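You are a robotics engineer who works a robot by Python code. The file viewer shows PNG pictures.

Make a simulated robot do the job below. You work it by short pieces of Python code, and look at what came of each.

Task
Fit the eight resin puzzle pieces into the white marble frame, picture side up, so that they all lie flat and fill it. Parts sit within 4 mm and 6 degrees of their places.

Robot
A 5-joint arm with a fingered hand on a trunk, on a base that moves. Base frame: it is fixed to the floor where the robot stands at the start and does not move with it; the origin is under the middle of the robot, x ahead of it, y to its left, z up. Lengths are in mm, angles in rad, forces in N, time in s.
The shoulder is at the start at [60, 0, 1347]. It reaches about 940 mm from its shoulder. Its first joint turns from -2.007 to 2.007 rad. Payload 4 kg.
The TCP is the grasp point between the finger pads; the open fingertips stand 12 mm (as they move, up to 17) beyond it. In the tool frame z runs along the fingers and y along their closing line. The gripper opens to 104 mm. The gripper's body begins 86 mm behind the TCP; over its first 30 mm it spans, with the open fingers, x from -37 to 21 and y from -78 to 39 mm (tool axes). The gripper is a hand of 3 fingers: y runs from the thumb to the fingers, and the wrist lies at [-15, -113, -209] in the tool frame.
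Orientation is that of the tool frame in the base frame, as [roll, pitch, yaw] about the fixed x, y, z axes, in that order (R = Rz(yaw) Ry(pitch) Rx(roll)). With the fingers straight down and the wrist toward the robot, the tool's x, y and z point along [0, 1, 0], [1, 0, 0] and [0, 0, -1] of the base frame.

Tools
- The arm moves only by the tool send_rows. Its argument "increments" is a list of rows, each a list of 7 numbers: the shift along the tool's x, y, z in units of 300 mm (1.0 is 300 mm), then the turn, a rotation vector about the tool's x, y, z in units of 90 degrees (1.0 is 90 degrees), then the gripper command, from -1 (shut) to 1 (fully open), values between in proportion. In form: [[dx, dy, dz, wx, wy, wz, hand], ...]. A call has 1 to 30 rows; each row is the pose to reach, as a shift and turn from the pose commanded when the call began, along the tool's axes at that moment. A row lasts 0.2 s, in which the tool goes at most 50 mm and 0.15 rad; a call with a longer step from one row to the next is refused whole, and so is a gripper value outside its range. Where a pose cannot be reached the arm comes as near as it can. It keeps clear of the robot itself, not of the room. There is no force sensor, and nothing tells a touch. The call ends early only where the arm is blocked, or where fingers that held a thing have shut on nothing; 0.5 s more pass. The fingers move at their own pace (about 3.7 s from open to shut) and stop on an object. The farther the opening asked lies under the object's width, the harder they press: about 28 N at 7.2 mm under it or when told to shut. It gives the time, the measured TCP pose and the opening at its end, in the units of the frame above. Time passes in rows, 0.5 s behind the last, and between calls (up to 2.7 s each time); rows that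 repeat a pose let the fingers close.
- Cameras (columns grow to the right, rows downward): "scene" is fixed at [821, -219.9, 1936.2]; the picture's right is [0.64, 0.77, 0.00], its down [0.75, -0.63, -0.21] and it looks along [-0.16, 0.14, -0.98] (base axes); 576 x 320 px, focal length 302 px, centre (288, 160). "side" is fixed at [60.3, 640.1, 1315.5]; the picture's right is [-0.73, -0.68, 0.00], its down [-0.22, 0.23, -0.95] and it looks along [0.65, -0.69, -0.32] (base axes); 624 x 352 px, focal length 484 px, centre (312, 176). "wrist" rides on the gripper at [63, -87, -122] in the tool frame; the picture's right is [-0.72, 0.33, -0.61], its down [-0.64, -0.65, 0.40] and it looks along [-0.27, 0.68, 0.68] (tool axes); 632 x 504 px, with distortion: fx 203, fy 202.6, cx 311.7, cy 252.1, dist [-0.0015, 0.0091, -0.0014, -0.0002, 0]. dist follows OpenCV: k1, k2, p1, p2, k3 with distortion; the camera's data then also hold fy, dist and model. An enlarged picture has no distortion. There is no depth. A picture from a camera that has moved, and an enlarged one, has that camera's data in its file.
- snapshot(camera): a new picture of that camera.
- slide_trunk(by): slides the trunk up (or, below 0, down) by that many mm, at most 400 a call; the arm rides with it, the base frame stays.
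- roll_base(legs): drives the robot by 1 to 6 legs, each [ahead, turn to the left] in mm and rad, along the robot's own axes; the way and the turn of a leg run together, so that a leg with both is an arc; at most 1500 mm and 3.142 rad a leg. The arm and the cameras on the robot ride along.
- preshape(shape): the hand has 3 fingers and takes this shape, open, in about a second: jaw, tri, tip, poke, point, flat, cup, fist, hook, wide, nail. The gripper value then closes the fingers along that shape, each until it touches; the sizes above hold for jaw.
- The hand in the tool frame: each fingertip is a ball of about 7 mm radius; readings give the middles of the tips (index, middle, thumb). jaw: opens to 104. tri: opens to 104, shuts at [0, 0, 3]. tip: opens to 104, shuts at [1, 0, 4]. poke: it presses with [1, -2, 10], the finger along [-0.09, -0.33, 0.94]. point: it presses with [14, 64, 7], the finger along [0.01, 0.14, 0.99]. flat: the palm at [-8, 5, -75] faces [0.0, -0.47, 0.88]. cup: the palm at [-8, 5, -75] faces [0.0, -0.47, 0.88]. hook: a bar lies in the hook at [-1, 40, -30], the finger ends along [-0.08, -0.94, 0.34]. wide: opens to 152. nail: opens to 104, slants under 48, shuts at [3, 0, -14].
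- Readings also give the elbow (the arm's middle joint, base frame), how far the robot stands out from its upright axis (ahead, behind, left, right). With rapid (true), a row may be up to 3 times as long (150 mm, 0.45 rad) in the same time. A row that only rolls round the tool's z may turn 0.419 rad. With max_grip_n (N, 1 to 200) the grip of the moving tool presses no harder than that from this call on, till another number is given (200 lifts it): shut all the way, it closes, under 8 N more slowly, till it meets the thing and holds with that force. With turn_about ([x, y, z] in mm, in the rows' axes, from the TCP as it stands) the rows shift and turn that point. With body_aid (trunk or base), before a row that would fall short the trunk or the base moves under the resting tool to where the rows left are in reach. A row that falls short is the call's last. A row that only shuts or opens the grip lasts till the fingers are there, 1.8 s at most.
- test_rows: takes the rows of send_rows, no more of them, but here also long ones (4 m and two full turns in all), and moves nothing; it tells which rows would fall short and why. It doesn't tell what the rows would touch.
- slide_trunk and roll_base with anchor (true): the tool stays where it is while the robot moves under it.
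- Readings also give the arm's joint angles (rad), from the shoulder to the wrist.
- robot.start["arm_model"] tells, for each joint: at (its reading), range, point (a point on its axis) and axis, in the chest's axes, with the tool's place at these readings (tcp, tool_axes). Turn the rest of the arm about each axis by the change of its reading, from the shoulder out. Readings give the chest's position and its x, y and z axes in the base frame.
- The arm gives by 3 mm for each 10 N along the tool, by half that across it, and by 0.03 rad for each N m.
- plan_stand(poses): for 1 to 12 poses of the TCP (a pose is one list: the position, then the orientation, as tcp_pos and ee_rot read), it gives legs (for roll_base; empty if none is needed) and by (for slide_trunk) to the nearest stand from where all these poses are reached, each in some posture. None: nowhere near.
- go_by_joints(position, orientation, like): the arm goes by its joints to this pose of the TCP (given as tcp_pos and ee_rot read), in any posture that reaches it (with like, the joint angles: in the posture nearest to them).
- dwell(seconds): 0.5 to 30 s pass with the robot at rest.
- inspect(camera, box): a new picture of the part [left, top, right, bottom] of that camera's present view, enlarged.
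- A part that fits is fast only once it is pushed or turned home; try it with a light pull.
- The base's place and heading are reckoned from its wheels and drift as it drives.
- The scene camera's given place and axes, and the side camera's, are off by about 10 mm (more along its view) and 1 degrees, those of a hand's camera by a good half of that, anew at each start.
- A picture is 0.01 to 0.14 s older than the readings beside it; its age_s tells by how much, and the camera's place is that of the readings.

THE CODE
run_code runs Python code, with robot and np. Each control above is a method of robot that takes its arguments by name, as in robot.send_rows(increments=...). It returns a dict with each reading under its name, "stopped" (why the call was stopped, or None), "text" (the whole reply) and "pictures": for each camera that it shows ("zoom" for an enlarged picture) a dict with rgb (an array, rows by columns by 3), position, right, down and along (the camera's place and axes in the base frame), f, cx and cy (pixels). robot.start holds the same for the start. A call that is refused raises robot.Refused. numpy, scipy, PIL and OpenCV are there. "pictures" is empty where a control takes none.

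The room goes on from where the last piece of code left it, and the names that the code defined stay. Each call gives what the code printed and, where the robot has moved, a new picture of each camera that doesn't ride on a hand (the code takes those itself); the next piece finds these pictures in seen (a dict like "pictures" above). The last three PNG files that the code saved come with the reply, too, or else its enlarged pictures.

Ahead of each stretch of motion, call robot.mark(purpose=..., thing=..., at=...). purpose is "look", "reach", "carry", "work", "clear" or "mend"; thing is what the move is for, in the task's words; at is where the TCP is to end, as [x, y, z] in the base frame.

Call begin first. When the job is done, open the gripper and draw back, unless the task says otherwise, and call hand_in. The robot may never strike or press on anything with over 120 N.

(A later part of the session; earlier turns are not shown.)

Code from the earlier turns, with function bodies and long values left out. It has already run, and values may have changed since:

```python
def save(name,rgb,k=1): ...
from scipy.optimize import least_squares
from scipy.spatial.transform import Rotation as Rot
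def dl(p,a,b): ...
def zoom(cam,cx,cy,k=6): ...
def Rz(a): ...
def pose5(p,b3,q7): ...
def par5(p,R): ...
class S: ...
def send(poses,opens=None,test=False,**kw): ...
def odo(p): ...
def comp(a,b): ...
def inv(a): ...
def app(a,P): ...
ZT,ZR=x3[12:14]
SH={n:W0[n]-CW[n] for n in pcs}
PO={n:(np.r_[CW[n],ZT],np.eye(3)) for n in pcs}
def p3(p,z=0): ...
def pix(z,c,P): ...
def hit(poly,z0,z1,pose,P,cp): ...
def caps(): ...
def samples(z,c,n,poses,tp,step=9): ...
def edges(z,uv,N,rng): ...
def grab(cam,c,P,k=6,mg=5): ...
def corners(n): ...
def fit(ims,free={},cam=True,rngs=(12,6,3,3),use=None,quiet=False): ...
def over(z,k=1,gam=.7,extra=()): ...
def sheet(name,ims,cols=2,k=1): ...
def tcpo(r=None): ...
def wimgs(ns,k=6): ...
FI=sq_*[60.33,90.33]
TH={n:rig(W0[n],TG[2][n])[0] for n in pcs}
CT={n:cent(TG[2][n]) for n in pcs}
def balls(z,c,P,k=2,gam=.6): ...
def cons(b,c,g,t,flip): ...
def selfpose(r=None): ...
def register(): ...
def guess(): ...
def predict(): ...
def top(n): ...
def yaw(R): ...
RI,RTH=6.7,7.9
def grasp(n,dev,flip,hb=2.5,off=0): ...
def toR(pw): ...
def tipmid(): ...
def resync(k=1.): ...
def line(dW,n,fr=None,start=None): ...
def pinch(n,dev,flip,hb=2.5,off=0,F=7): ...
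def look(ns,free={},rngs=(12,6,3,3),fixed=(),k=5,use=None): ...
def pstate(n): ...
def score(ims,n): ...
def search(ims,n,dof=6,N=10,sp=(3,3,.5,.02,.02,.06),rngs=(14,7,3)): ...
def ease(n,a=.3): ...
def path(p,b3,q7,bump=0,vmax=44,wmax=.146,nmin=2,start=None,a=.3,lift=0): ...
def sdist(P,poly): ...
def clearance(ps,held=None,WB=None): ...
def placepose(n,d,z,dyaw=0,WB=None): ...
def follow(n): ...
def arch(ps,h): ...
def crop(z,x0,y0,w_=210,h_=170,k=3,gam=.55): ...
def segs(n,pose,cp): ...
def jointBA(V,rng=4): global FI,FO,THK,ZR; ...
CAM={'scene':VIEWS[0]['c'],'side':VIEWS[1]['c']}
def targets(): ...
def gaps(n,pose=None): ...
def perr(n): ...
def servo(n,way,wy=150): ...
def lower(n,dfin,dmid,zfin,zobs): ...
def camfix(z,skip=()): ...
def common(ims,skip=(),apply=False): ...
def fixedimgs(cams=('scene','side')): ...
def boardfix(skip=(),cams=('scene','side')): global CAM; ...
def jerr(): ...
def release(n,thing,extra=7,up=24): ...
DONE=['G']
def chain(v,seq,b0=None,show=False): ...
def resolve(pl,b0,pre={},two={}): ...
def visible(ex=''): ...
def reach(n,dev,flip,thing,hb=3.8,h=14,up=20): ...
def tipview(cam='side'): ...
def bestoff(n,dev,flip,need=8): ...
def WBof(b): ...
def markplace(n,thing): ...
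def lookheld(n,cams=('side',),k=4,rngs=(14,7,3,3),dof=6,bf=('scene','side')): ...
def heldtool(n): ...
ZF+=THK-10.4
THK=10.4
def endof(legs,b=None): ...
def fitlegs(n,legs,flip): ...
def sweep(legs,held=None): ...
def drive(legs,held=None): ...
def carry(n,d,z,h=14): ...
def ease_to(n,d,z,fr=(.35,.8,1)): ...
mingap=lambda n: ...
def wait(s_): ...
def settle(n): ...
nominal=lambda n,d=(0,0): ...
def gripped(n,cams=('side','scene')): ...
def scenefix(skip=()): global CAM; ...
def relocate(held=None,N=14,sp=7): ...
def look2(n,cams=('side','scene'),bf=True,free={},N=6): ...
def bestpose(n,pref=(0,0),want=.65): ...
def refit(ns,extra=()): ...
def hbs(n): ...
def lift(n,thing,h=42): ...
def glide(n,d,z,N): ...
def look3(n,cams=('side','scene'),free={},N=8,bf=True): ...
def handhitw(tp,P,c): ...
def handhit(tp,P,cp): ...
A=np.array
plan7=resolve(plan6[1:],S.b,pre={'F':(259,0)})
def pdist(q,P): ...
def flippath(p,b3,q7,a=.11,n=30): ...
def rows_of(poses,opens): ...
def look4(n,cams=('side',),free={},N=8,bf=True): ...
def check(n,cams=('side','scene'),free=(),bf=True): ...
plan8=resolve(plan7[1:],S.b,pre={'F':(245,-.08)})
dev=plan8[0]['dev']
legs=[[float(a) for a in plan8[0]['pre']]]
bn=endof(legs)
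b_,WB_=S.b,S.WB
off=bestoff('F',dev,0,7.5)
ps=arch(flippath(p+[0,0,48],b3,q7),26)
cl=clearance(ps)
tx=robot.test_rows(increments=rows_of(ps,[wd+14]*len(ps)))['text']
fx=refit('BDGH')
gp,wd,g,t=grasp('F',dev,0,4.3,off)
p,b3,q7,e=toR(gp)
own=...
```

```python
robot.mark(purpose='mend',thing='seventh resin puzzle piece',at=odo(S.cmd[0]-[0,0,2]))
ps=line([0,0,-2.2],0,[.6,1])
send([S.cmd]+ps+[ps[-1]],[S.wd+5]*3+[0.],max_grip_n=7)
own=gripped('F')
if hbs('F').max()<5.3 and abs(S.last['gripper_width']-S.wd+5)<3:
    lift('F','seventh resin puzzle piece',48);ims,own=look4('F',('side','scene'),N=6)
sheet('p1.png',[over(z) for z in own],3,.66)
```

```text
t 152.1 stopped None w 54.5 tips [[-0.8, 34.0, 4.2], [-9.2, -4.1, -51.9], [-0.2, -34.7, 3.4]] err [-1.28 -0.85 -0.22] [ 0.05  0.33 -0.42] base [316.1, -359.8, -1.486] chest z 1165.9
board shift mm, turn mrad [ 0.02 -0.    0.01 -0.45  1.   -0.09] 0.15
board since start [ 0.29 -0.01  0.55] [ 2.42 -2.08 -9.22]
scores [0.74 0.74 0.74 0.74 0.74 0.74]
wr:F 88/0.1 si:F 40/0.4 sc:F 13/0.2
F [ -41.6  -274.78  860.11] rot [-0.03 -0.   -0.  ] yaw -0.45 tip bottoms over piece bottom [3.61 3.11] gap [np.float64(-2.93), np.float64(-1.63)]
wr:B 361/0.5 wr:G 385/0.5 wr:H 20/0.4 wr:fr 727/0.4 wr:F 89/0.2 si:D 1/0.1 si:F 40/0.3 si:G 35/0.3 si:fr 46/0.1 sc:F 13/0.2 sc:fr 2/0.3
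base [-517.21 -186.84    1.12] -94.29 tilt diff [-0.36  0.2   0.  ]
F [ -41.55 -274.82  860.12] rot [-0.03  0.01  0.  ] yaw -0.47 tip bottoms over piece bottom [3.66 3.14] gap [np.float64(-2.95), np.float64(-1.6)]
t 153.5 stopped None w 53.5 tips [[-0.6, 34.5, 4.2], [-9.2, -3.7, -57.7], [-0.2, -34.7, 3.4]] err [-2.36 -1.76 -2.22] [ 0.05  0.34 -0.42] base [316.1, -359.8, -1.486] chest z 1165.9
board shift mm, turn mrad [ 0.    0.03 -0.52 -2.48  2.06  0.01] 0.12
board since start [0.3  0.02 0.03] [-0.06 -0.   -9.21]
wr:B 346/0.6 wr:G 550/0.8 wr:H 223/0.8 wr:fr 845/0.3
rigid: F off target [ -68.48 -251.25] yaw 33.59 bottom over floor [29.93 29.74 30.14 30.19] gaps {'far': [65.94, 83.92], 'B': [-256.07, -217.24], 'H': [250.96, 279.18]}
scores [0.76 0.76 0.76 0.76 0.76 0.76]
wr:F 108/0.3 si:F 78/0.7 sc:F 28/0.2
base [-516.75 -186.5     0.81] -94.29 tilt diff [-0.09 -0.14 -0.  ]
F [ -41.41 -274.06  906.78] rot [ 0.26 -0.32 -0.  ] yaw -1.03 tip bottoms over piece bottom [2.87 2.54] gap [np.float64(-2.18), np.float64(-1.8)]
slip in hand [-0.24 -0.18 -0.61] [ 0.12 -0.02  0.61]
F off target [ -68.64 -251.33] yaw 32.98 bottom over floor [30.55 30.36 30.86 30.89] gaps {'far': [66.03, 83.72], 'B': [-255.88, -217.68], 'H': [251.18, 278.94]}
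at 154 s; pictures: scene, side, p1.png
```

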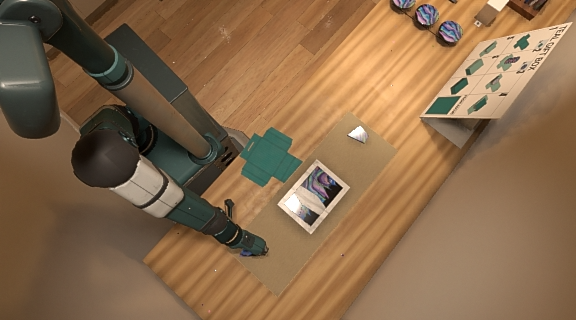

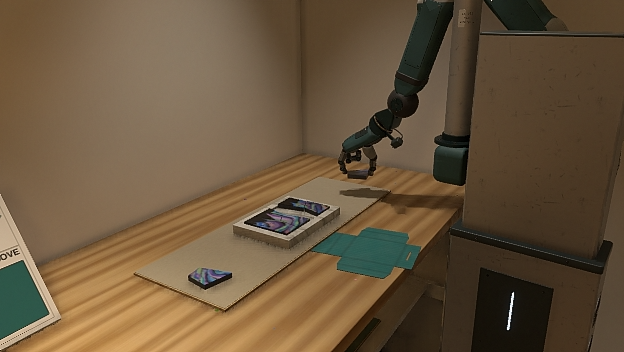

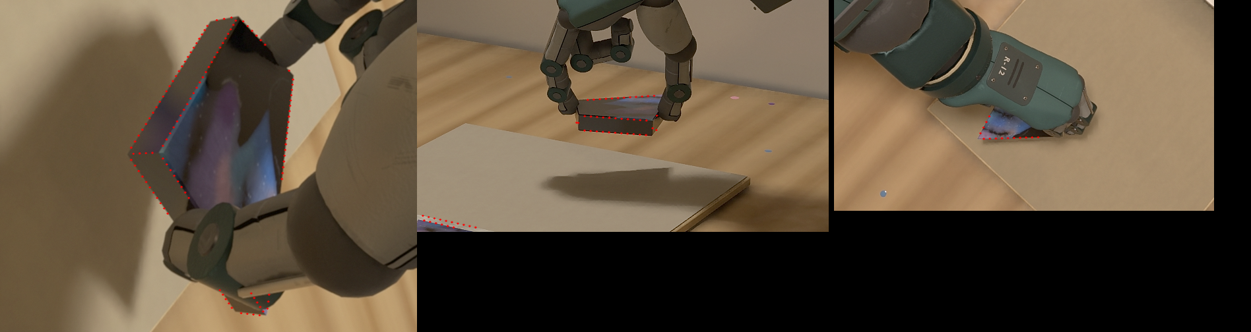

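```python
legs=fitlegs('F',[[-660,np.radians(15)]],0);legs[0][0]+=6
drive(legs,'F');relocate('F',N=14)
zc=grab('scene',CAM['scene'],corners('F'));w_=zoom('wrist',300,300,1.3);w_['cam']='wrist';perr('F')
sheet('p1.png',[over(zc),over(w_)],2,.8)
```

```text
legs [[-644.5029105421806, 0.2617993877991494]] end [-552.72  455.15  -79.3 ] q [-0.76  1.01  0.    1.36  0.    0.05 -0.54]
room -4.0 hand clear 22 tcp [[-30.0, -118.0], [-34.0, 188.0], [-70.0, 492.0], [-70.0, 492.0]]
t 157.2 stopped None w 53.5 tips [[1.1, 33.3, 3.8], [-9.2, -3.7, -57.7], [-1.2, -36.5, 2.8]] err [-2.21  3.58 -1.12] [-0.07  0.34 -0.4 ] base [174.9, 257.1, -1.23] chest z 1167.3
odometry vs plan [-5.67 -4.18 -0.33]
relocate [0.65 0.62 0.6  0.47 0.37 0.36 0.36 0.36 0.36 0.29 0.28 0.24 0.23 0.21] [ 5.32 14.3   4.12]
base [-551.81  449.37    0.81] -78.44 tilt diff [-0.  0.  0.]
F off target [-98.39 517.56] yaw 48.83 bottom over floor [32.46 32.14 32.59 32.71] gaps {'far': [98.07, 122.5], 'B': [502.29, 555.08], 'H': [-486.32, -447.95]}
at 157 s; pictures: scene, side, p1.png
```

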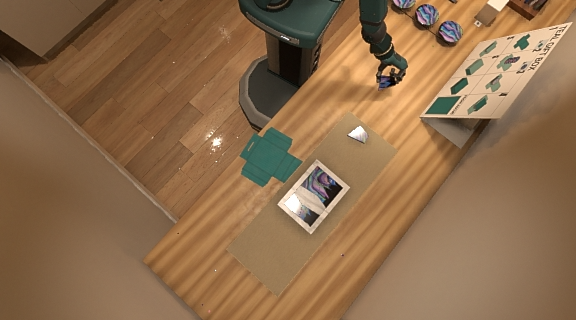

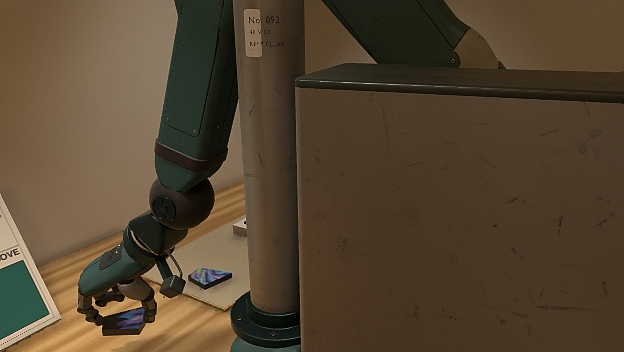

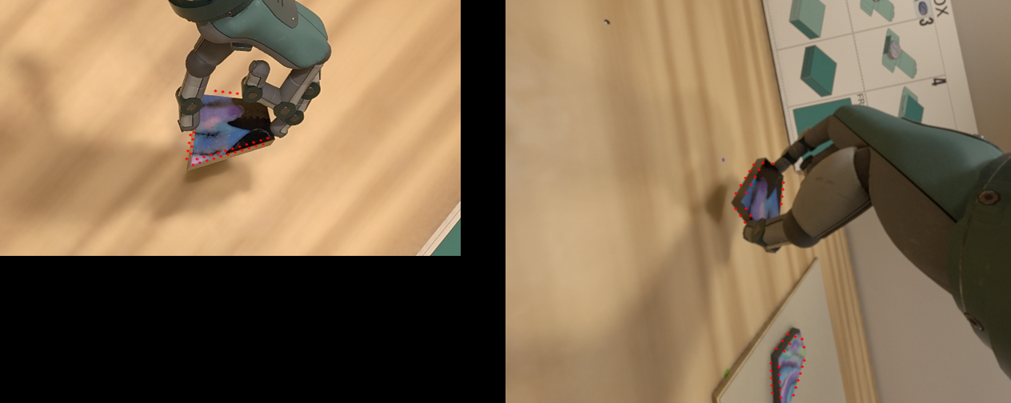

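```python
fx=[grab(c,CAM[c],corners('F'),5) for c in('side','scene')];pr_=PO['F']
search(fx,'F',6,N=16,sp=(4,4,1,.01,.01,.02),rngs=(30,16,8,5));print(PO['F'][0]-pr_[0],np.degrees(Rot.from_matrix(PO['F'][1]@pr_[1].T).as_rotvec()))
h=np.radians(-79.5);Pr=app(selfpose(),S.held[0]);S.WB=(np.r_[(PO['F'][0]-Rz(h)@Pr)[:2],.6],Rz(h));print(S.WB[0])
carry('F',(-5,3),ZF+20,h=12)
relocate('F',N=10,sp=4)
ims,own=look4('F',('scene',),N=8,bf=False,free={'B':3,'H':3});perr('B');perr('H')
sheet('p1.png',[over(z) for z in own],2,1)
```

```text
scores [0.94 0.94 0.94 0.94 0.93 0.92 0.86 0.84 0.8  0.74 0.67 0.66 0.6  0.48 0.47 0.3 ]
si:F 71/0.1 sc:F 29/0.3
[ 2.18 -1.15 -1.47] [-0.41 -0.17  0.87]
[-550.38  457.1     0.6 ]
place: tilt, yaw left over [-0.16  0.12 -0.01] q [-0.76  0.97  0.    1.4   0.    0.05 -0.55]
23 [50 51 53 54 55 55 56 56 45 45 44 43 53 51 28 22 20 18 17 15 13 11  9]
t 162.2 stopped None w 53.5 tips [[0.3, 34.5, 4.4], [-9.2, -3.7, -57.7], [1.1, -35.0, 2.9]] err [-2.85 -1.77 -4.77] [-0.09  0.37 -0.4 ] base [175.0, 257.0, -1.23] chest z 1167.3
relocate [0.76 0.76 0.66 0.66 0.66 0.66 0.66 0.66 0.66 0.21] [1.67 3.04 1.5 ]
base [-552.25  455.85    0.6 ] -79.07 tilt diff [-0. -0.  0.]
wr:D 496/0.8 wr:E 422/0.8 wr:G 222/0.8 wr:fr 935/0.3 wr:B 13/0.3 wr:C 433/0.5 wr:H 527/0.6
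rigid: F off target [-8.48  5.77] yaw -0.04 bottom over floor [15.48 15.33 14.89 15.06] gaps {'far': [9.17, 9.22], 'B': [6.16, 6.18], 'H': [-1.92, -1.92]}
scores [0.67 0.67 0.67 0.67 0.67 0.67 0.66 0.5 ]
wr:F 96/0.3 sc:F 56/0.5
base [-552.25  455.81    0.48] -79.08 tilt diff [ 0.09  0.06 -0.  ]
F [ 18.74 -16.15 891.1 ] rot [0.56 0.52 0.  ] yaw -34.63 tip bottoms over piece bottom [2.69 2.71] gap [np.float64(-1.96), np.float64(-1.6)]
slip in hand [ 0.82 -0.16 -0.05] [0.33 0.25 0.51]
F off target [-8.49  6.57] yaw -0.63 bottom over floor [15.4  15.03 14.51 14.82] gaps {'far': [9.36, 9.08], 'B': [7.21, 6.88], 'H': [-2.27, -2.82]}
B off target [-0.45  1.81] yaw -0.27 bottom over floor [0. 0. 0. 0.] gaps {'far': [1.23, 0.95], 'right': [2.54, 2.43], 'G': [1.13, 1.49]}
H off target [0.14 0.89] yaw -0.29 bottom over floor [0. 0. 0. 0.] gaps {'far': [0.76, 0.42], 'D': [1.74, 0.79], 'C': [0.01, 0.33]}
at 162 s; pictures: scene, side, p1.png
```

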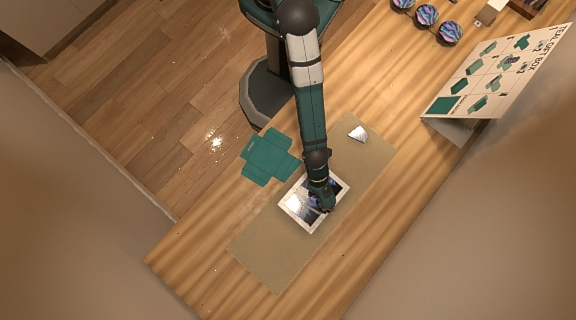

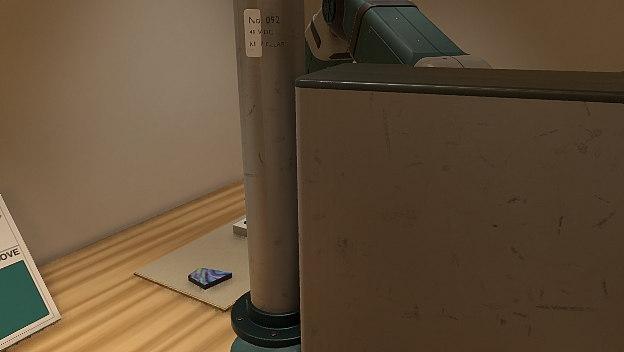

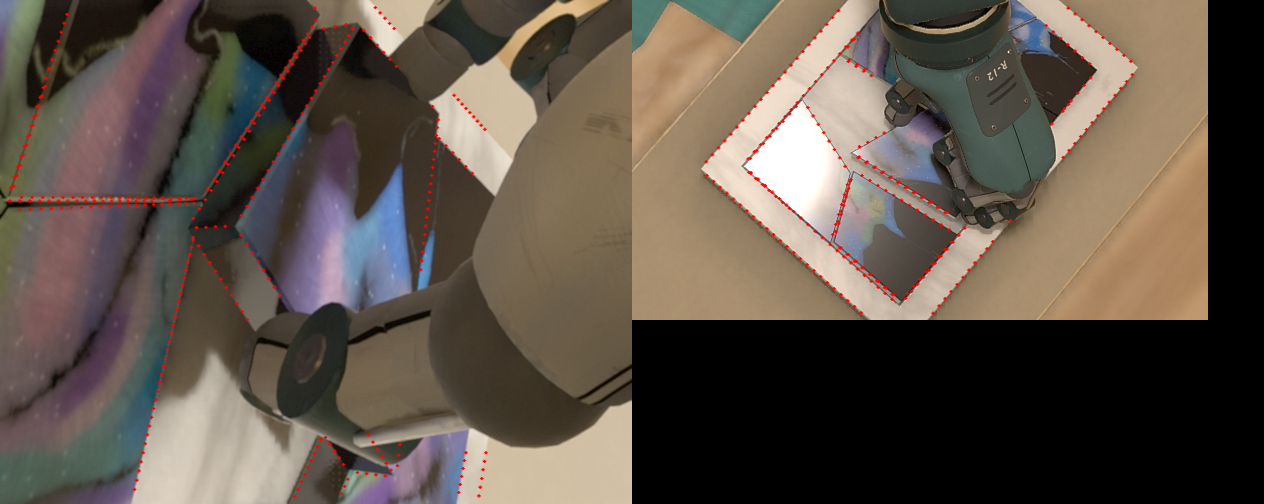

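```python
def allgaps(n,pose=None):
    P=app(pose or PO[n],p3(SH[n],-THK))[:,:2];o={}
    for m in DONE:
        if m==n:continue
        Q_=top(m)[:,:2];s_=max(max(dl(P,Q_[i],Q_[(i+1)%4]).min(),dl(Q_,P[i],P[(i+1)%4]).min()) for i in range(4))
        if s_<5:o[m]=round(float(s_),2)
    return o
for du in(-1,-2,-3):print(du,[allgaps('F',nominal('F',(du,dv))) for dv in(.8,1.2,1.6)])
S.dyaw=np.radians(-.2)
ease_to('F',(-2,1.3),ZF+13.8,(.25,.65,.92,1))
ims,own=look4('F',('scene',),N=8,bf=False);print(allgaps('F'))
sheet('p1.png',[over(z) for z in own],2,1)
```

```text
-1 [{'G': 2.49, 'D': 0.61, 'H': 1.2, 'B': -0.27}, {'G': 2.87, 'D': 0.22, 'H': 0.81, 'B': 0.13}, {'G': 3.25, 'D': -0.18, 'H': 0.43, 'B': 0.52}]
-2 [{'G': 2.2, 'D': 0.45, 'H': 1.45, 'B': -0.1}, {'G': 2.59, 'D': 0.06, 'H': 1.07, 'B': 0.3}, {'G': 2.97, 'D': -0.34, 'H': 0.68, 'B': 0.69}]
-3 [{'G': 1.92, 'D': 0.29, 'H': 1.71, 'B': 0.07}, {'G': 2.3, 'D': -0.1, 'H': 1.32, 'B': 0.47}, {'G': 2.69, 'D': -0.5, 'H': 0.93, 'B': 0.86}]
left over [-0.18  0.13 -0.01]
t 163.2 stopped None w 53.5 tips [[0.4, 33.0, 3.9], [-9.2, -3.7, -57.7], [-0.5, -35.5, 3.6]] err [-1.28  0.21 -5.24] [-0.11  0.4  -0.47] base [175.0, 257.0, -1.23] chest z 1167.3
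joint err [ 4.7  3.4  3.5 -0.7  6. ]
wr:B 53/1.0 wr:D 674/1.1 wr:G 314/0.9 wr:fr 913/0.7 wr:C 360/0.5 wr:H 458/0.7 wr:E 437/0.5
rigid: F off target [-0.73  1.02] yaw -0.21 bottom over floor [14.88 15.1  14.94 14.84] gaps {'far': [1.41, 1.37], 'B': [0.02, 0.19], 'H': [1.06, 0.87]}
scores [0.72 0.72 0.72 0.72 0.72 0.72 0.72 0.72]
wr:F 92/0.3 sc:F 56/0.3
base [-552.91  455.64    0.66] -79.01 tilt diff [0.06 0.12 0.  ]
F [ 26.24 -22.22 891.29] rot [-0.44  0.59 -0.  ] yaw -33.34 tip bottoms over piece bottom [3.22 2.17] gap [np.float64(-3.2), np.float64(-1.39)]
slip in hand [-0.59 -0.16  0.01] [ 0.11 -0.34 -0.98]
F off target [-0.99  0.5 ] yaw 0.66 bottom over floor [15.1  15.73 14.92 14.68] gaps {'far': [1.52, 1.98], 'B': [-1.09, 0.15], 'H': [1.28, 1.87]}
{'G': 1.79, 'D': 1.11, 'H': 1.28, 'B': -1.08}
at 163 s; pictures: scene, side, p1.png
```

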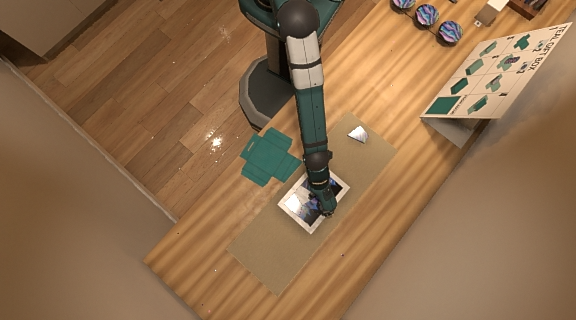

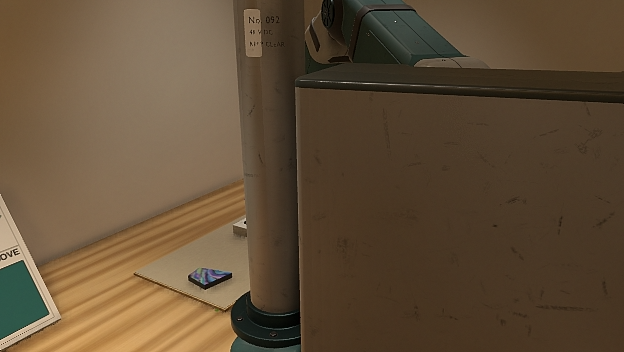

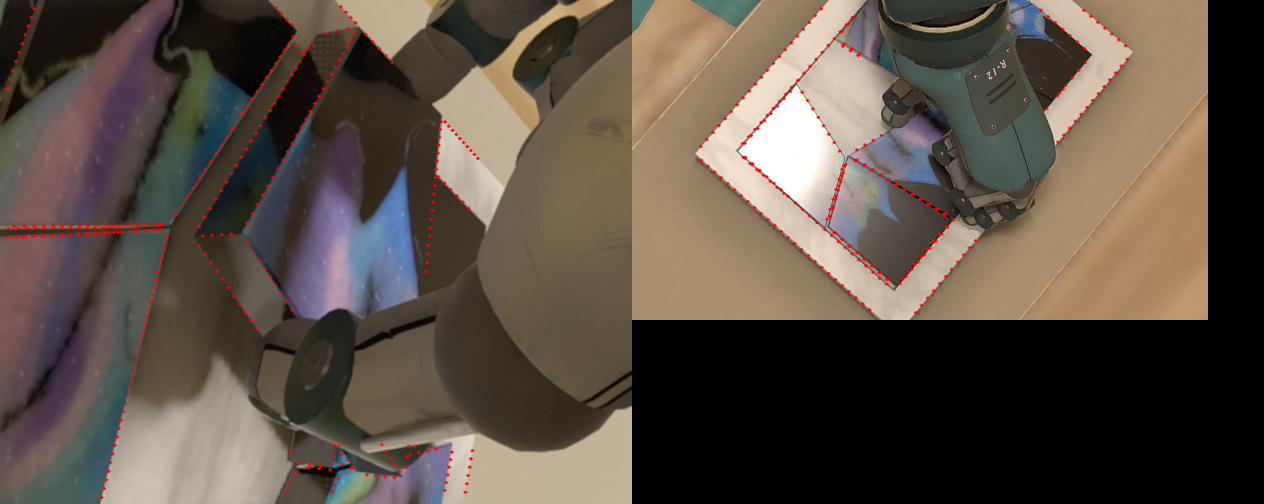

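```python
def servo(n,way,wy=150):
    b3,q7,e0=par5(*S.cmd);cur=comp(S.WB,pose5(S.cmd[0],b3,q7));H=comp(inv(cur),PO[n]);ps=[];v=np.r_[S.cmd[0],b3,q7];S.pp=[]
    az=S.b[2]-S.last['joint angles'][0];tg=np.array([-np.sin(az),np.cos(az),0])
    for w_ in way:
        d,z,k=w_[:3];Rg=Rot.from_rotvec(tg*np.radians(w_[3] if len(w_)>3 else 0)).as_matrix()@Rz(TH[n]+S.dyaw)
        Rt=Rot.from_rotvec(k*Rot.from_matrix(Rg@PO[n][1].T).as_rotvec()).as_matrix()@PO[n][1];pt=np.r_[CT[n]+d,z]
        def f(v):
            q=comp(comp(S.WB,pose5(v[:3],v[3],v[4])),H);return np.r_[app(q,[0,0,-THK])-pt,Rot.from_matrix(q[1]@Rt.T).as_rotvec()*[40,40,wy]]
        s=least_squares(f,v,x_scale=[1,1,1,.01,.01]);v=s.x;ps.append(pose5(v[:3],v[3],v[4]));S.pp.append(comp(comp(S.WB,ps[-1]),H))
    print('left over',np.degrees(s.fun[3:]/[40,40,wy]));return ps
def near3(n,pose):
    P=np.vstack([SH[n]+f*(np.roll(SH[n],-1,0)-SH[n]) for f in np.linspace(0,1,30)]);P=app(pose,p3(P,-THK));o={}
    ft=app(comp(pose,inv(S.held)),S.last['fingertips'])[[0,2]];fo=99
    for m in DONE:
        d=np.maximum(sdist(P,top(m)[:,:2]),P[:,2]-ZF-10.9).min()
        if d<4:o[m]=round(float(d),1)
        fo=min(fo,(np.hypot(np.maximum(sdist(ft,top(m)[:,:2]),0),np.maximum(ft[:,2]-ZF-10.9,0))-[RI,RTH]).min())
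    o['rim']=round(float(np.maximum(-sdist(P,FI),P[:,2]-ZR).min()),1)
    return o,'tips',round(float(fo),1),app(pose,p3(SH[n],-THK))[:,2]-ZF
S.dyaw=np.radians(.2)
way=[(A([-5,.6]),ZF+15,1,1.5),(A([-12,.7]),ZF+14.5,1,5),(A([-17,.6]),ZF+13.3,1,7.5),(A([-18,0]),ZF+12.6,1,8),(A([-18,-1.6]),ZF+12.6,1,8),(A([-18,-3]),ZF+12.6,1,8),(A([-18,-3.8]),ZF+12.6,1,8)]
ps=servo('F',way)
for q in S.pp:print(*near3('F',q))
send(ps,test=True)
```

```text
left over [-0.78  0.58 -0.04]
{'H': 3.4, 'B': 3.1, 'rim': 8.3} tips 10.0 [15.71 15.68 14.02 14.32]
{'H': 4.0, 'B': 1.8, 'rim': 12.7} tips 8.7 [17.05 16.17 11.33 12.7 ]
{'G': 3.5, 'B': 2.3, 'rim': 17.8} tips 7.4 [17.17 15.65  8.58 10.71]
{'G': 2.9, 'B': 1.9, 'rim': 18.9} tips 6.5 [16.73 15.11  7.56  9.84]
{'G': 2.7, 'B': 0.4, 'rim': 18.9} tips 5.2 [16.71 15.16  7.56  9.81]
{'G': 2.5, 'B': -0.8, 'rim': 18.9} tips 4.1 [16.7  15.2   7.55  9.77]
{'G': 2.2, 'B': -1.5, 'rim': 18.9} tips 3.5 [16.69 15.22  7.54  9.76]
7 every row is in reach
fingertips at the last pose, as now bent (base frame): [[842.0, -133.0, 882.0], [815.0, -122.0, 948.0], [775.0, -130.0, 892.0]]
at 163 s; pictures: scene, side
```

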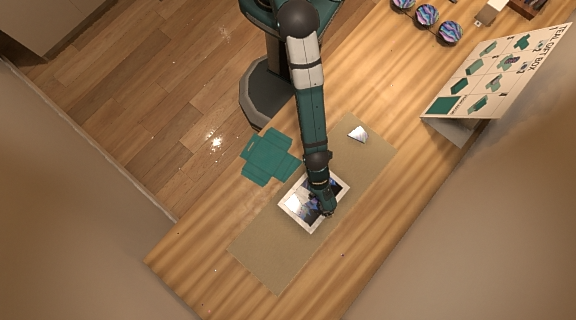

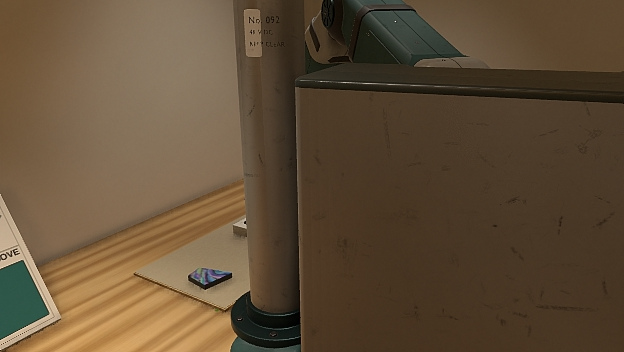

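```python
way[-2]=(A([-18,-3.3]),ZF+12.6,1,8);way[-1]=(A([-18,-4.3]),ZF+12.6,1,8)
ps=servo('F',way);robot.mark(purpose='work',thing='seventh resin puzzle piece, pushing its neighbour home',at=odo(ps[-1][0]))
send(ps);jerr()
PO['B']=(PO['B'][0]+[0,-1.6,0],PO['B'][1])
ims,own=look4('F',('scene',),N=6,bf=False)
zb=grab('scene',CAM['scene'],corners('B'));search([zb],'B',3,N=6,sp=(.5,.7,0,0,0,.01),rngs=(8,5,3));perr('B');print(*near3('F',PO['F']))
sheet('p1.png',[over(own[0]),over(zb)],2,1)
```

```text
left over [-0.79  0.59 -0.04]
t 164.8 stopped None w 53.5 tips [[0.4, 33.0, 3.9], [-9.2, -3.7, -57.7], [-0.5, -35.5, 3.6]] err [-2.91  0.13 -4.64] [-0.07  0.32 -0.39] base [175.0, 257.0, -1.23] chest z 1167.3
joint err [ 2.9  2.7  7.1 -3.4  7.2]
wr:D 502/0.4 wr:G 215/0.7 wr:fr 900/0.4 wr:B 12/0.1 wr:H 404/0.8 wr:C 397/0.3 wr:E 396/1.2
rigid: F off target [-15.83  -4.42] yaw 0.15 bottom over floor [16.04 14.41  6.79  9.09] gaps {'far': [17.99, 18.01], 'B': [-0.7, 0.25], 'H': [9.5, 9.77]}
scores [0.78 0.78 0.78 0.78 0.78 0.78]
wr:F 98/0.3 sc:F 40/0.4
base [-552.67  454.91    1.02] -79.01 tilt diff [ 0.16  0.12 -0.  ]
F [ 11.65 -27.52 887.59] rot [ 4.21  6.73 -0.  ] yaw -33.7 tip bottoms over piece bottom [3.4  2.69] gap [np.float64(-3.52), np.float64(-0.96)]
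slip in hand [-0.19  0.38  0.46] [-0.33  0.23 -0.07]
F off target [-15.57  -4.8 ] yaw 0.31 bottom over floor [15.61 13.68  6.51  8.91] gaps {'far': [17.61, 17.71], 'B': [-1.19, -0.06], 'H': [9.68, 10.1]}
scores [0.93 0.93 0.93 0.93 0.81 0.73]
sc:B 37/0.3
B off target [0.36 0.54] yaw 0.39 bottom over floor [0. 0. 0. 0.] gaps {'far': [0.16, 0.45], 'right': [1.01, 1.49], 'G': [1.01, 1.85]}
{'G': 1.2, 'B': -0.6, 'rim': 17.6} tips 3.9 [15.71 13.78  6.61  9.01]
at 165 s; pictures: scene, side, p1.png
```

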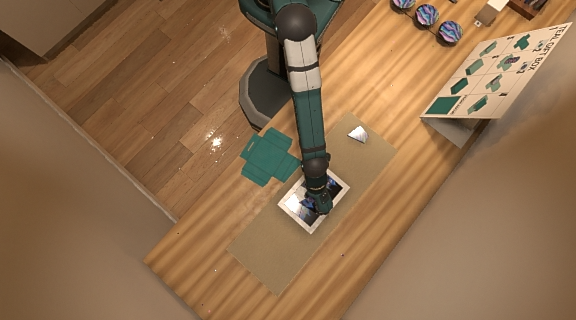

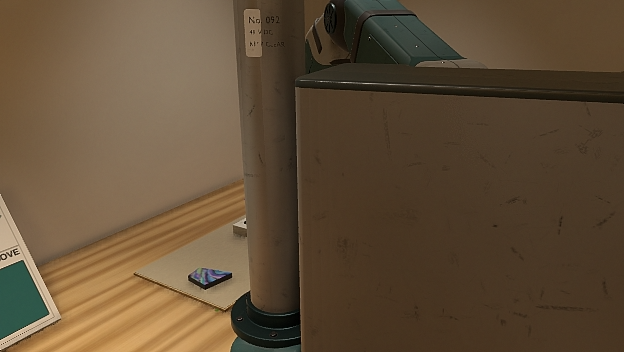

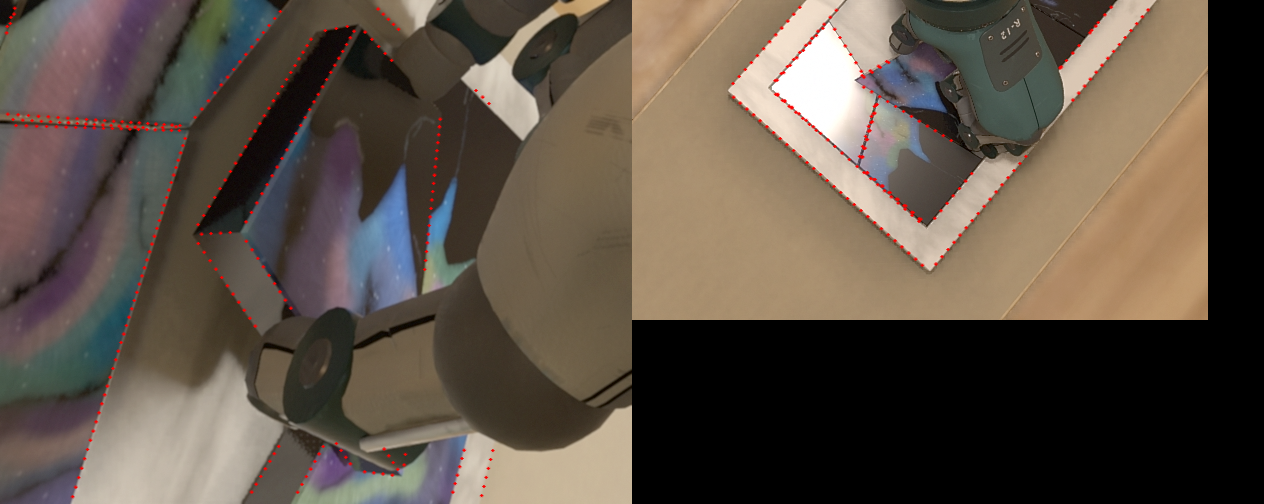

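```python
import inspect as _i
ims,own=look4('F',('scene',),N=6,bf=False)
print(near3('F',PO['F']),allgaps('F'))
```

```text
wr:D 501/0.3 wr:G 211/0.7 wr:fr 900/0.4 wr:B 11/2.5 wr:H 402/0.9 wr:C 397/0.3 wr:E 398/1.1
rigid: F off target [-15.57  -4.81] yaw 0.31 bottom over floor [15.62 13.67  6.5   8.91] gaps {'far': [17.61, 17.72], 'B': [-0.78, -0.43], 'H': [9.69, 10.11]}
scores [0.77 0.77 0.77 0.77 0.77 0.77]
wr:F 99/0.3 sc:F 40/0.3
base [-552.69  454.87    1.01] -79.01 tilt diff [ 0.17  0.12 -0.  ]
F [ 11.65 -27.5  887.62] rot [ 4.21  6.76 -0.  ] yaw -33.68 tip bottoms over piece bottom [3.39 2.65] gap [np.float64(-3.51), np.float64(-0.98)]
slip in hand [ 0.02 -0.02 -0.03] [ 0.02 -0.02 -0.02]
F off target [-15.58  -4.78] yaw 0.32 bottom over floor [15.65 13.72  6.51  8.92] gaps {'far': [17.62, 17.74], 'B': [-0.76, -0.4], 'H': [9.66, 10.09]}
({'G': 1.2, 'B': -0.6, 'rim': 17.6}, 'tips', 3.9, array([15.75, 13.82,  6.61,  9.02])) {'G': -6.81, 'D': 3.11, 'B': -0.67}
at 165 s; pictures: 1335_zoom.png, 1336_zoom.png, 1337_zoom.png
```

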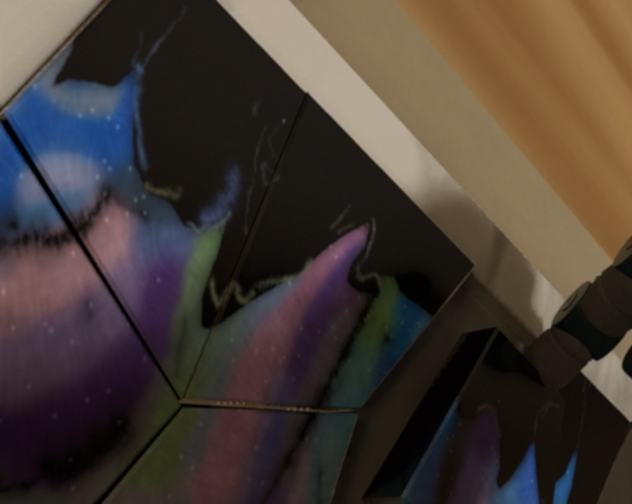

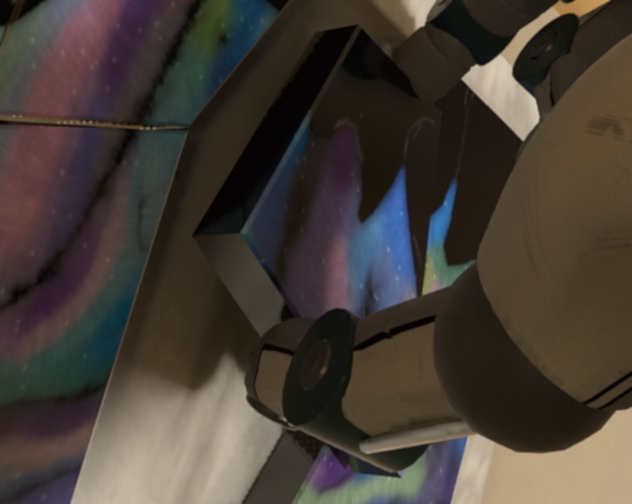

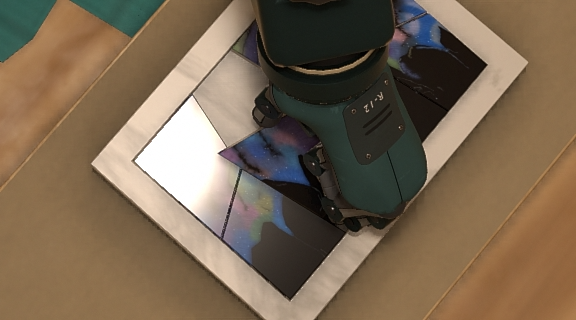

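```python
print({n:(SH[n]@Rz(TH[n])[:2,:2].T+CT[n]).round(1).tolist() for n in 'FABHDG'})
d=bestpose('F',pref=(0.1,0))
S.dyaw=np.radians(.2)
d0=PO['F'][0][:2]-CT['F'];c0=app(PO['F'],[0,0,-THK]);print(c0[:2]-CT['F'],c0[2]-ZF)
way=[(A([-14.2,-3.4]),ZF+11.6,.2,8),(A([-9.5,-1.8]),ZF+11.8,.6,7),(A([-4.5,-.3]),ZF+11.8,1,6),(A([-1.6,.45]),ZF+11.5,1,5)]
ps=servo('F',way)
for p in S.pp:print(near3('F',p),allgaps('F',p),{k:v.round(2).tolist() for k,v in gaps('F',p).items()})
save('a.png',own[0]['rgb'])
```

```text
{'F': [[10.3, 6.9], [-9.3, -50.3], [59.7, -38.3], [59.6, -6.0]], 'A': [[-59.7, -3.3], [-59.7, -36.7], [-10.4, -50.6], [9.4, 6.6]], 'B': [[-9.4, -51.1], [8.3, -89.4], [59.7, -89.2], [59.7, -39.3]], 'H': [[-7.3, 41.0], [10.3, 7.7], [59.6, -4.9], [59.6, 52.9]], 'D': [[-59.7, 50.7], [-59.7, -2.4], [9.5, 7.4], [-8.3, 40.9]], 'G': [[-59.8, -37.5], [-59.5, -89.3], [7.4, -89.4], [-10.0, -51.6]]}
aim [-1.06  0.71] 0.15 {'far': [1.63, 1.79], 'B': [1.36, 1.18], 'H': [1.23, 1.38]}
[-16.81  -4.02] 11.575004423593214
left over [ 0.13 -0.1   0.01]
({'G': 1.4, 'B': -0.4, 'rim': 15.0}, 'tips', 4.1, array([15.81, 13.76,  6.65,  9.11])) {'G': -5.47, 'D': 2.92, 'B': -0.52} {'far': [15.02, 15.12], 'B': [-0.59, -0.25], 'H': [8.41, 8.82]}
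({'G': 1.9, 'B': 0.3, 'rim': 10.3}, 'tips', 5.0, array([15.76, 13.63,  7.23,  9.61])) {'G': -2.57, 'D': 2.05, 'B': 0.25} {'far': [10.28, 10.37], 'B': [0.22, 0.45], 'H': [5.7, 6.06]}
({'G': 2.0, 'D': 3.7, 'H': 3.0, 'B': 0.9, 'rim': 5.2}, 'tips', 6.0, array([15.08, 13.12,  8.11, 10.15])) {'G': 0.32, 'D': 1.31, 'H': 3.02, 'B': 0.89} {'far': [5.21, 5.31], 'B': [0.88, 0.96], 'H': [3.02, 3.31]}
({'G': 1.9, 'D': 3.1, 'H': 1.6, 'B': 1.1, 'rim': 2.8}, 'tips', 6.5, array([14.27, 12.49,  8.44, 10.21])) {'G': 1.86, 'D': 1.0, 'H': 1.57, 'B': 1.12} {'far': [2.25, 2.39], 'B': [1.12, 1.15], 'H': [1.57, 1.84]}
at 165 s; pictures: a.png
```

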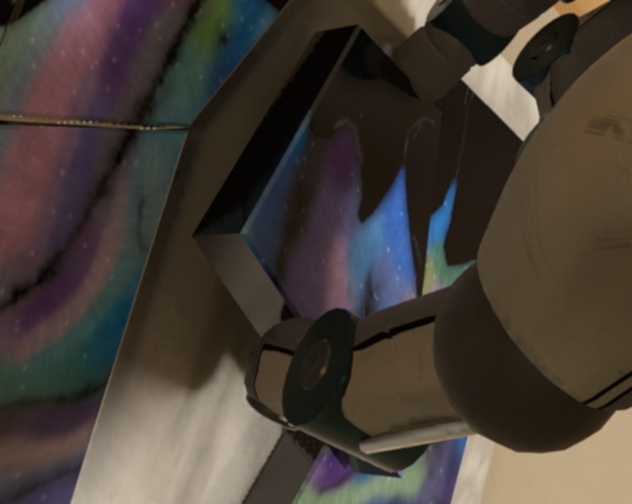

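```python
markplace('F','seventh resin puzzle piece')
way=[(A([-14.4,-3.0]),ZF+11.7,.2,8),(A([-9.5,-1.4]),ZF+11.9,.6,7),(A([-4.3,-.1]),ZF+11.8,1,5.5),(A([-1.4,.5]),ZF+11.2,1,4)]
ps=servo('F',way)
print(robot.test_rows(increments=rows_of(ps,[0]*len(ps)))['text'])
send(ps);jerr()
ims,own=look4('F',('scene',),N=6,bf=False)
print(near3('F',PO['F']),allgaps('F'))
sheet('a.png',[over(z) for z in own]+[own[0]['rgb'],own[1]['rgb']])
```

```text
left over [ 0.16 -0.11  0.01]
every row is in reach
fingertips at the last pose, as now bent (base frame): [[856.0, -127.0, 884.0], [824.0, -115.0, 948.0], [789.0, -124.0, 889.0]]
t 165.9 stopped None w 53.5 tips [[0.4, 33.0, 3.9], [-9.2, -3.7, -57.7], [-0.5, -35.5, 3.6]] err [-1.17 -0.01 -3.93] [-0.36  0.3  -0.34] base [175.0, 257.0, -1.23] chest z 1167.3
joint err [ 3.3  2.9  1.5  3.9 -0.1]
wr:B 32/1.9 wr:D 685/1.1 wr:G 324/1.1 wr:fr 930/0.3 wr:H 460/0.6 wr:C 355/0.3 wr:E 405/1.4
rigid: F off target [-1.64 -1.07] yaw 0.38 bottom over floor [14.67 13.57  9.85 11.16] gaps {'far': [2.86, 3.11], 'B': [0.03, 0.23], 'H': [2.74, 3.13]}
scores [0.73 0.73 0.73 0.73 0.73 0.73]
wr:F 92/0.3 sc:F 60/0.3
base [-552.52  455.86    0.77] -79.12 tilt diff [ 0.07  0.27 -0.  ]
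F [ 25.56 -23.81 888.61] rot [ 2.   3.6 -0. ] yaw -33.66 tip bottoms over piece bottom [3.42 2.62] gap [np.float64(-3.48), np.float64(-1.0)]
slip in hand [-0.03 -0.02 -0.  ] [ 0.06 -0.29  0.03]
F off target [-1.67 -1.09] yaw 0.34 bottom over floor [14.57 13.78  9.88 11.03] gaps {'far': [2.91, 3.15], 'B': [-0.0, 0.14], 'H': [2.84, 3.18]}
({'G': 2.8, 'D': 3.5, 'H': 2.8, 'B': 0.1, 'rim': 4.2}, 'tips', 6.8, array([14.6 , 13.81,  9.91, 11.06])) {'G': 0.47, 'D': 2.03, 'H': 2.84, 'B': 0.0}
at 166 s; pictures: scene, side, a.png
```

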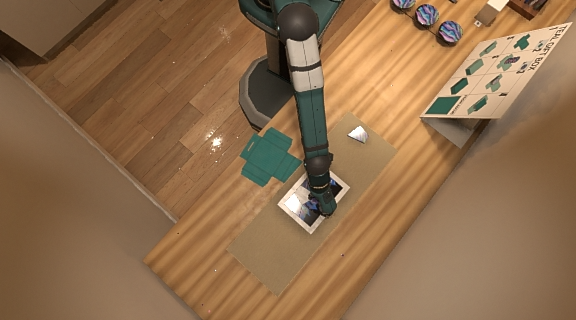

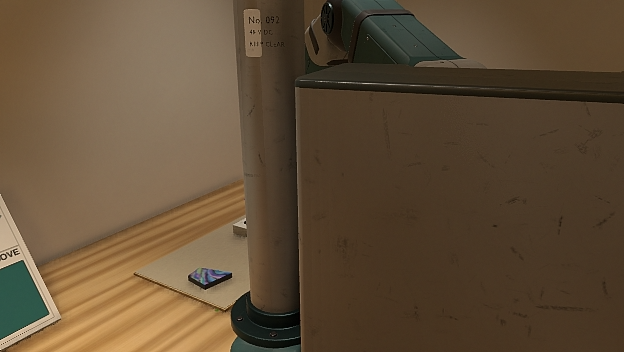

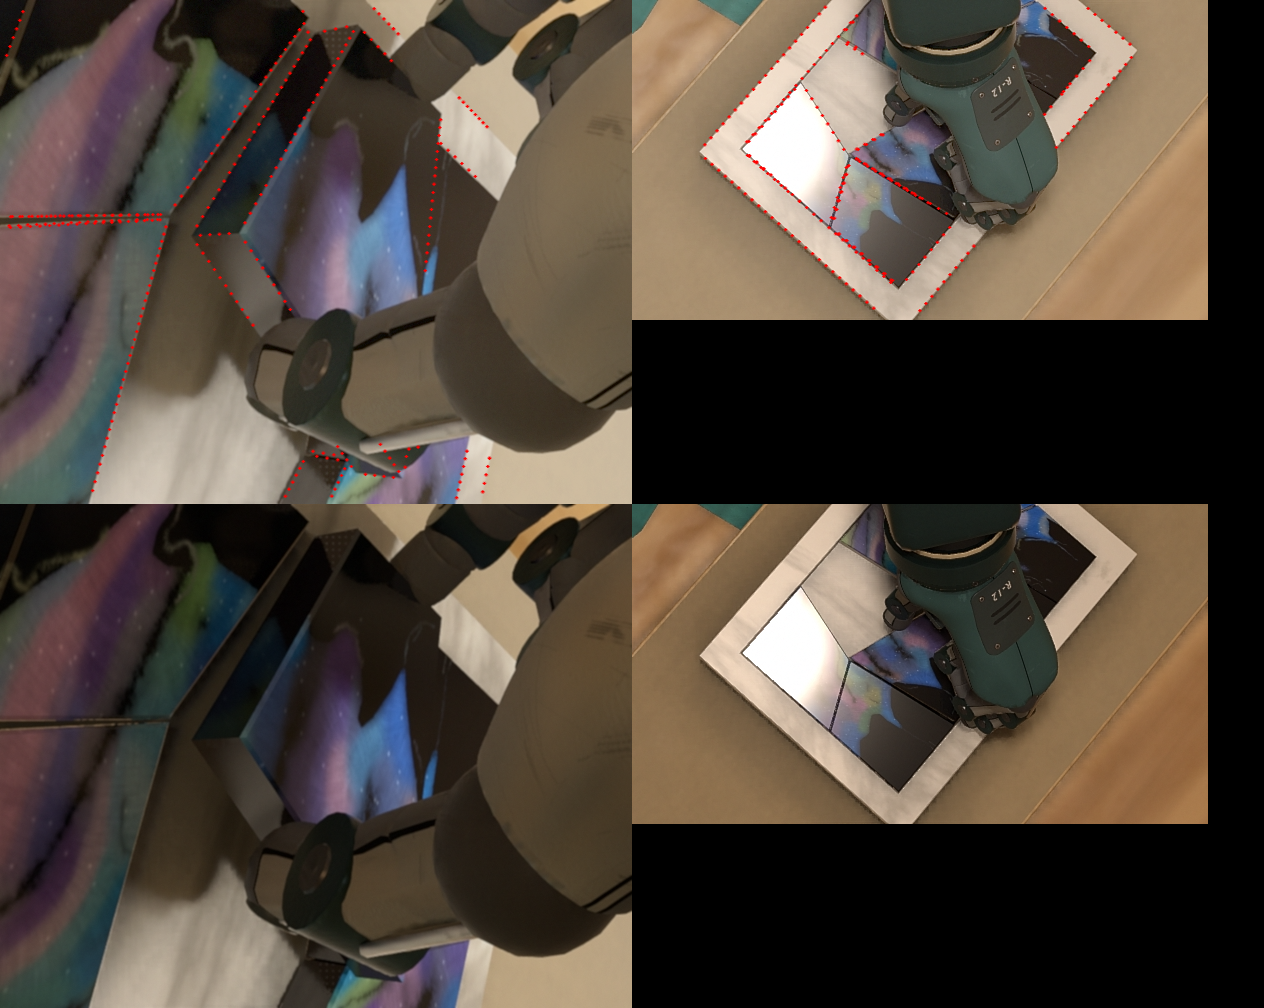

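```python
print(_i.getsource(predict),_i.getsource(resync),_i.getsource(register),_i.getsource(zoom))
r=robot.snapshot(camera='wrist');print({k:v for k,v in r.items() if k not in('pictures','text')})
print(S.last['joint angles'])
ims,own=look4('F',('scene',),N=6,bf=False,free={'D':3,'H':3,'G':3,'E':3})
print(near3('F',PO['F']),allgaps('F'));jerr()
for m in 'DHGE':perr(m)
sheet('a.png',[over(z) for z in ims],3)
```

```text
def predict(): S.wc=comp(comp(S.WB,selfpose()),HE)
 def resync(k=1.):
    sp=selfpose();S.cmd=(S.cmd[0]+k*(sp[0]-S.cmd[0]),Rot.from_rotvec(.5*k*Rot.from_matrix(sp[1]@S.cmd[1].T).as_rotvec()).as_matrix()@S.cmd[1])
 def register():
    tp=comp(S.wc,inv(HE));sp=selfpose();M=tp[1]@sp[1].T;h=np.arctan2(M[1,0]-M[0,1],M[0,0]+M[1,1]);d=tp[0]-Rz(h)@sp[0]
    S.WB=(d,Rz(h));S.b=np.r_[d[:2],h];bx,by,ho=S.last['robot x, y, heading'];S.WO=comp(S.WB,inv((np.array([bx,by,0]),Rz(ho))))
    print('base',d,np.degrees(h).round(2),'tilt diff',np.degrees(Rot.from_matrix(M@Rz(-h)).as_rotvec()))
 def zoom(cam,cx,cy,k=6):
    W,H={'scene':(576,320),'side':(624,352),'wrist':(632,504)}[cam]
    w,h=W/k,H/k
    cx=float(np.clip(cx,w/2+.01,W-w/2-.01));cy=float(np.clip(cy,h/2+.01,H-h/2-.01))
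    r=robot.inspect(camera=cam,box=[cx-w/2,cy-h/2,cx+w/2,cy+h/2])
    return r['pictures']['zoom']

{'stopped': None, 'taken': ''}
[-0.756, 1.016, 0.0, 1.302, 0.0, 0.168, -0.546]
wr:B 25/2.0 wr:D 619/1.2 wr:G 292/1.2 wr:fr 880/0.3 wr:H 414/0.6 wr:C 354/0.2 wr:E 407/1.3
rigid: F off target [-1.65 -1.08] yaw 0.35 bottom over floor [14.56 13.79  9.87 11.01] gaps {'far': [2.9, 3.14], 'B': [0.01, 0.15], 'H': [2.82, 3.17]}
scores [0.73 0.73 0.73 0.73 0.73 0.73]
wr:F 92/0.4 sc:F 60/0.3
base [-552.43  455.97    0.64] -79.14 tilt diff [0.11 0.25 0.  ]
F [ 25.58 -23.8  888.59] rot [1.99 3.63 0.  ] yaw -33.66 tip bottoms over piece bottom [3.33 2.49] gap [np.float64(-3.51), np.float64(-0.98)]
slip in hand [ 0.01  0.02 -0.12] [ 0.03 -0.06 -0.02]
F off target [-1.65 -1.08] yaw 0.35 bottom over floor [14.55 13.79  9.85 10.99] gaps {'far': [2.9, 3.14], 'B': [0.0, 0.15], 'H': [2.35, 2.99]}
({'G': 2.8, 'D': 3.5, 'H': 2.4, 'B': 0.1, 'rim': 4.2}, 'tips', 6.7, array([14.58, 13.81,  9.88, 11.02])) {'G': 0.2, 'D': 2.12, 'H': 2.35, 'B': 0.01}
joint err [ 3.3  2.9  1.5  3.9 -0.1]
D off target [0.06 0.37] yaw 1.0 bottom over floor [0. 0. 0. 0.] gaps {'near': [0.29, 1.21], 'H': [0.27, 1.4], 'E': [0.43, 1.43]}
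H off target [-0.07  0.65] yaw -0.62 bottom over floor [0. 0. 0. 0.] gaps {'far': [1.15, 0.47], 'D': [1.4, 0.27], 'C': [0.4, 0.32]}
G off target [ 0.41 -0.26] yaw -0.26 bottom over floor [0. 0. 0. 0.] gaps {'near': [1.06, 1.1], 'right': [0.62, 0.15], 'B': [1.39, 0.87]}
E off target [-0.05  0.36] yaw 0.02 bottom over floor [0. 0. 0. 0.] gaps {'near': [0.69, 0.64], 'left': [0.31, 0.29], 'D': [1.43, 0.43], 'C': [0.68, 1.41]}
at 166 s; pictures: a.png
```

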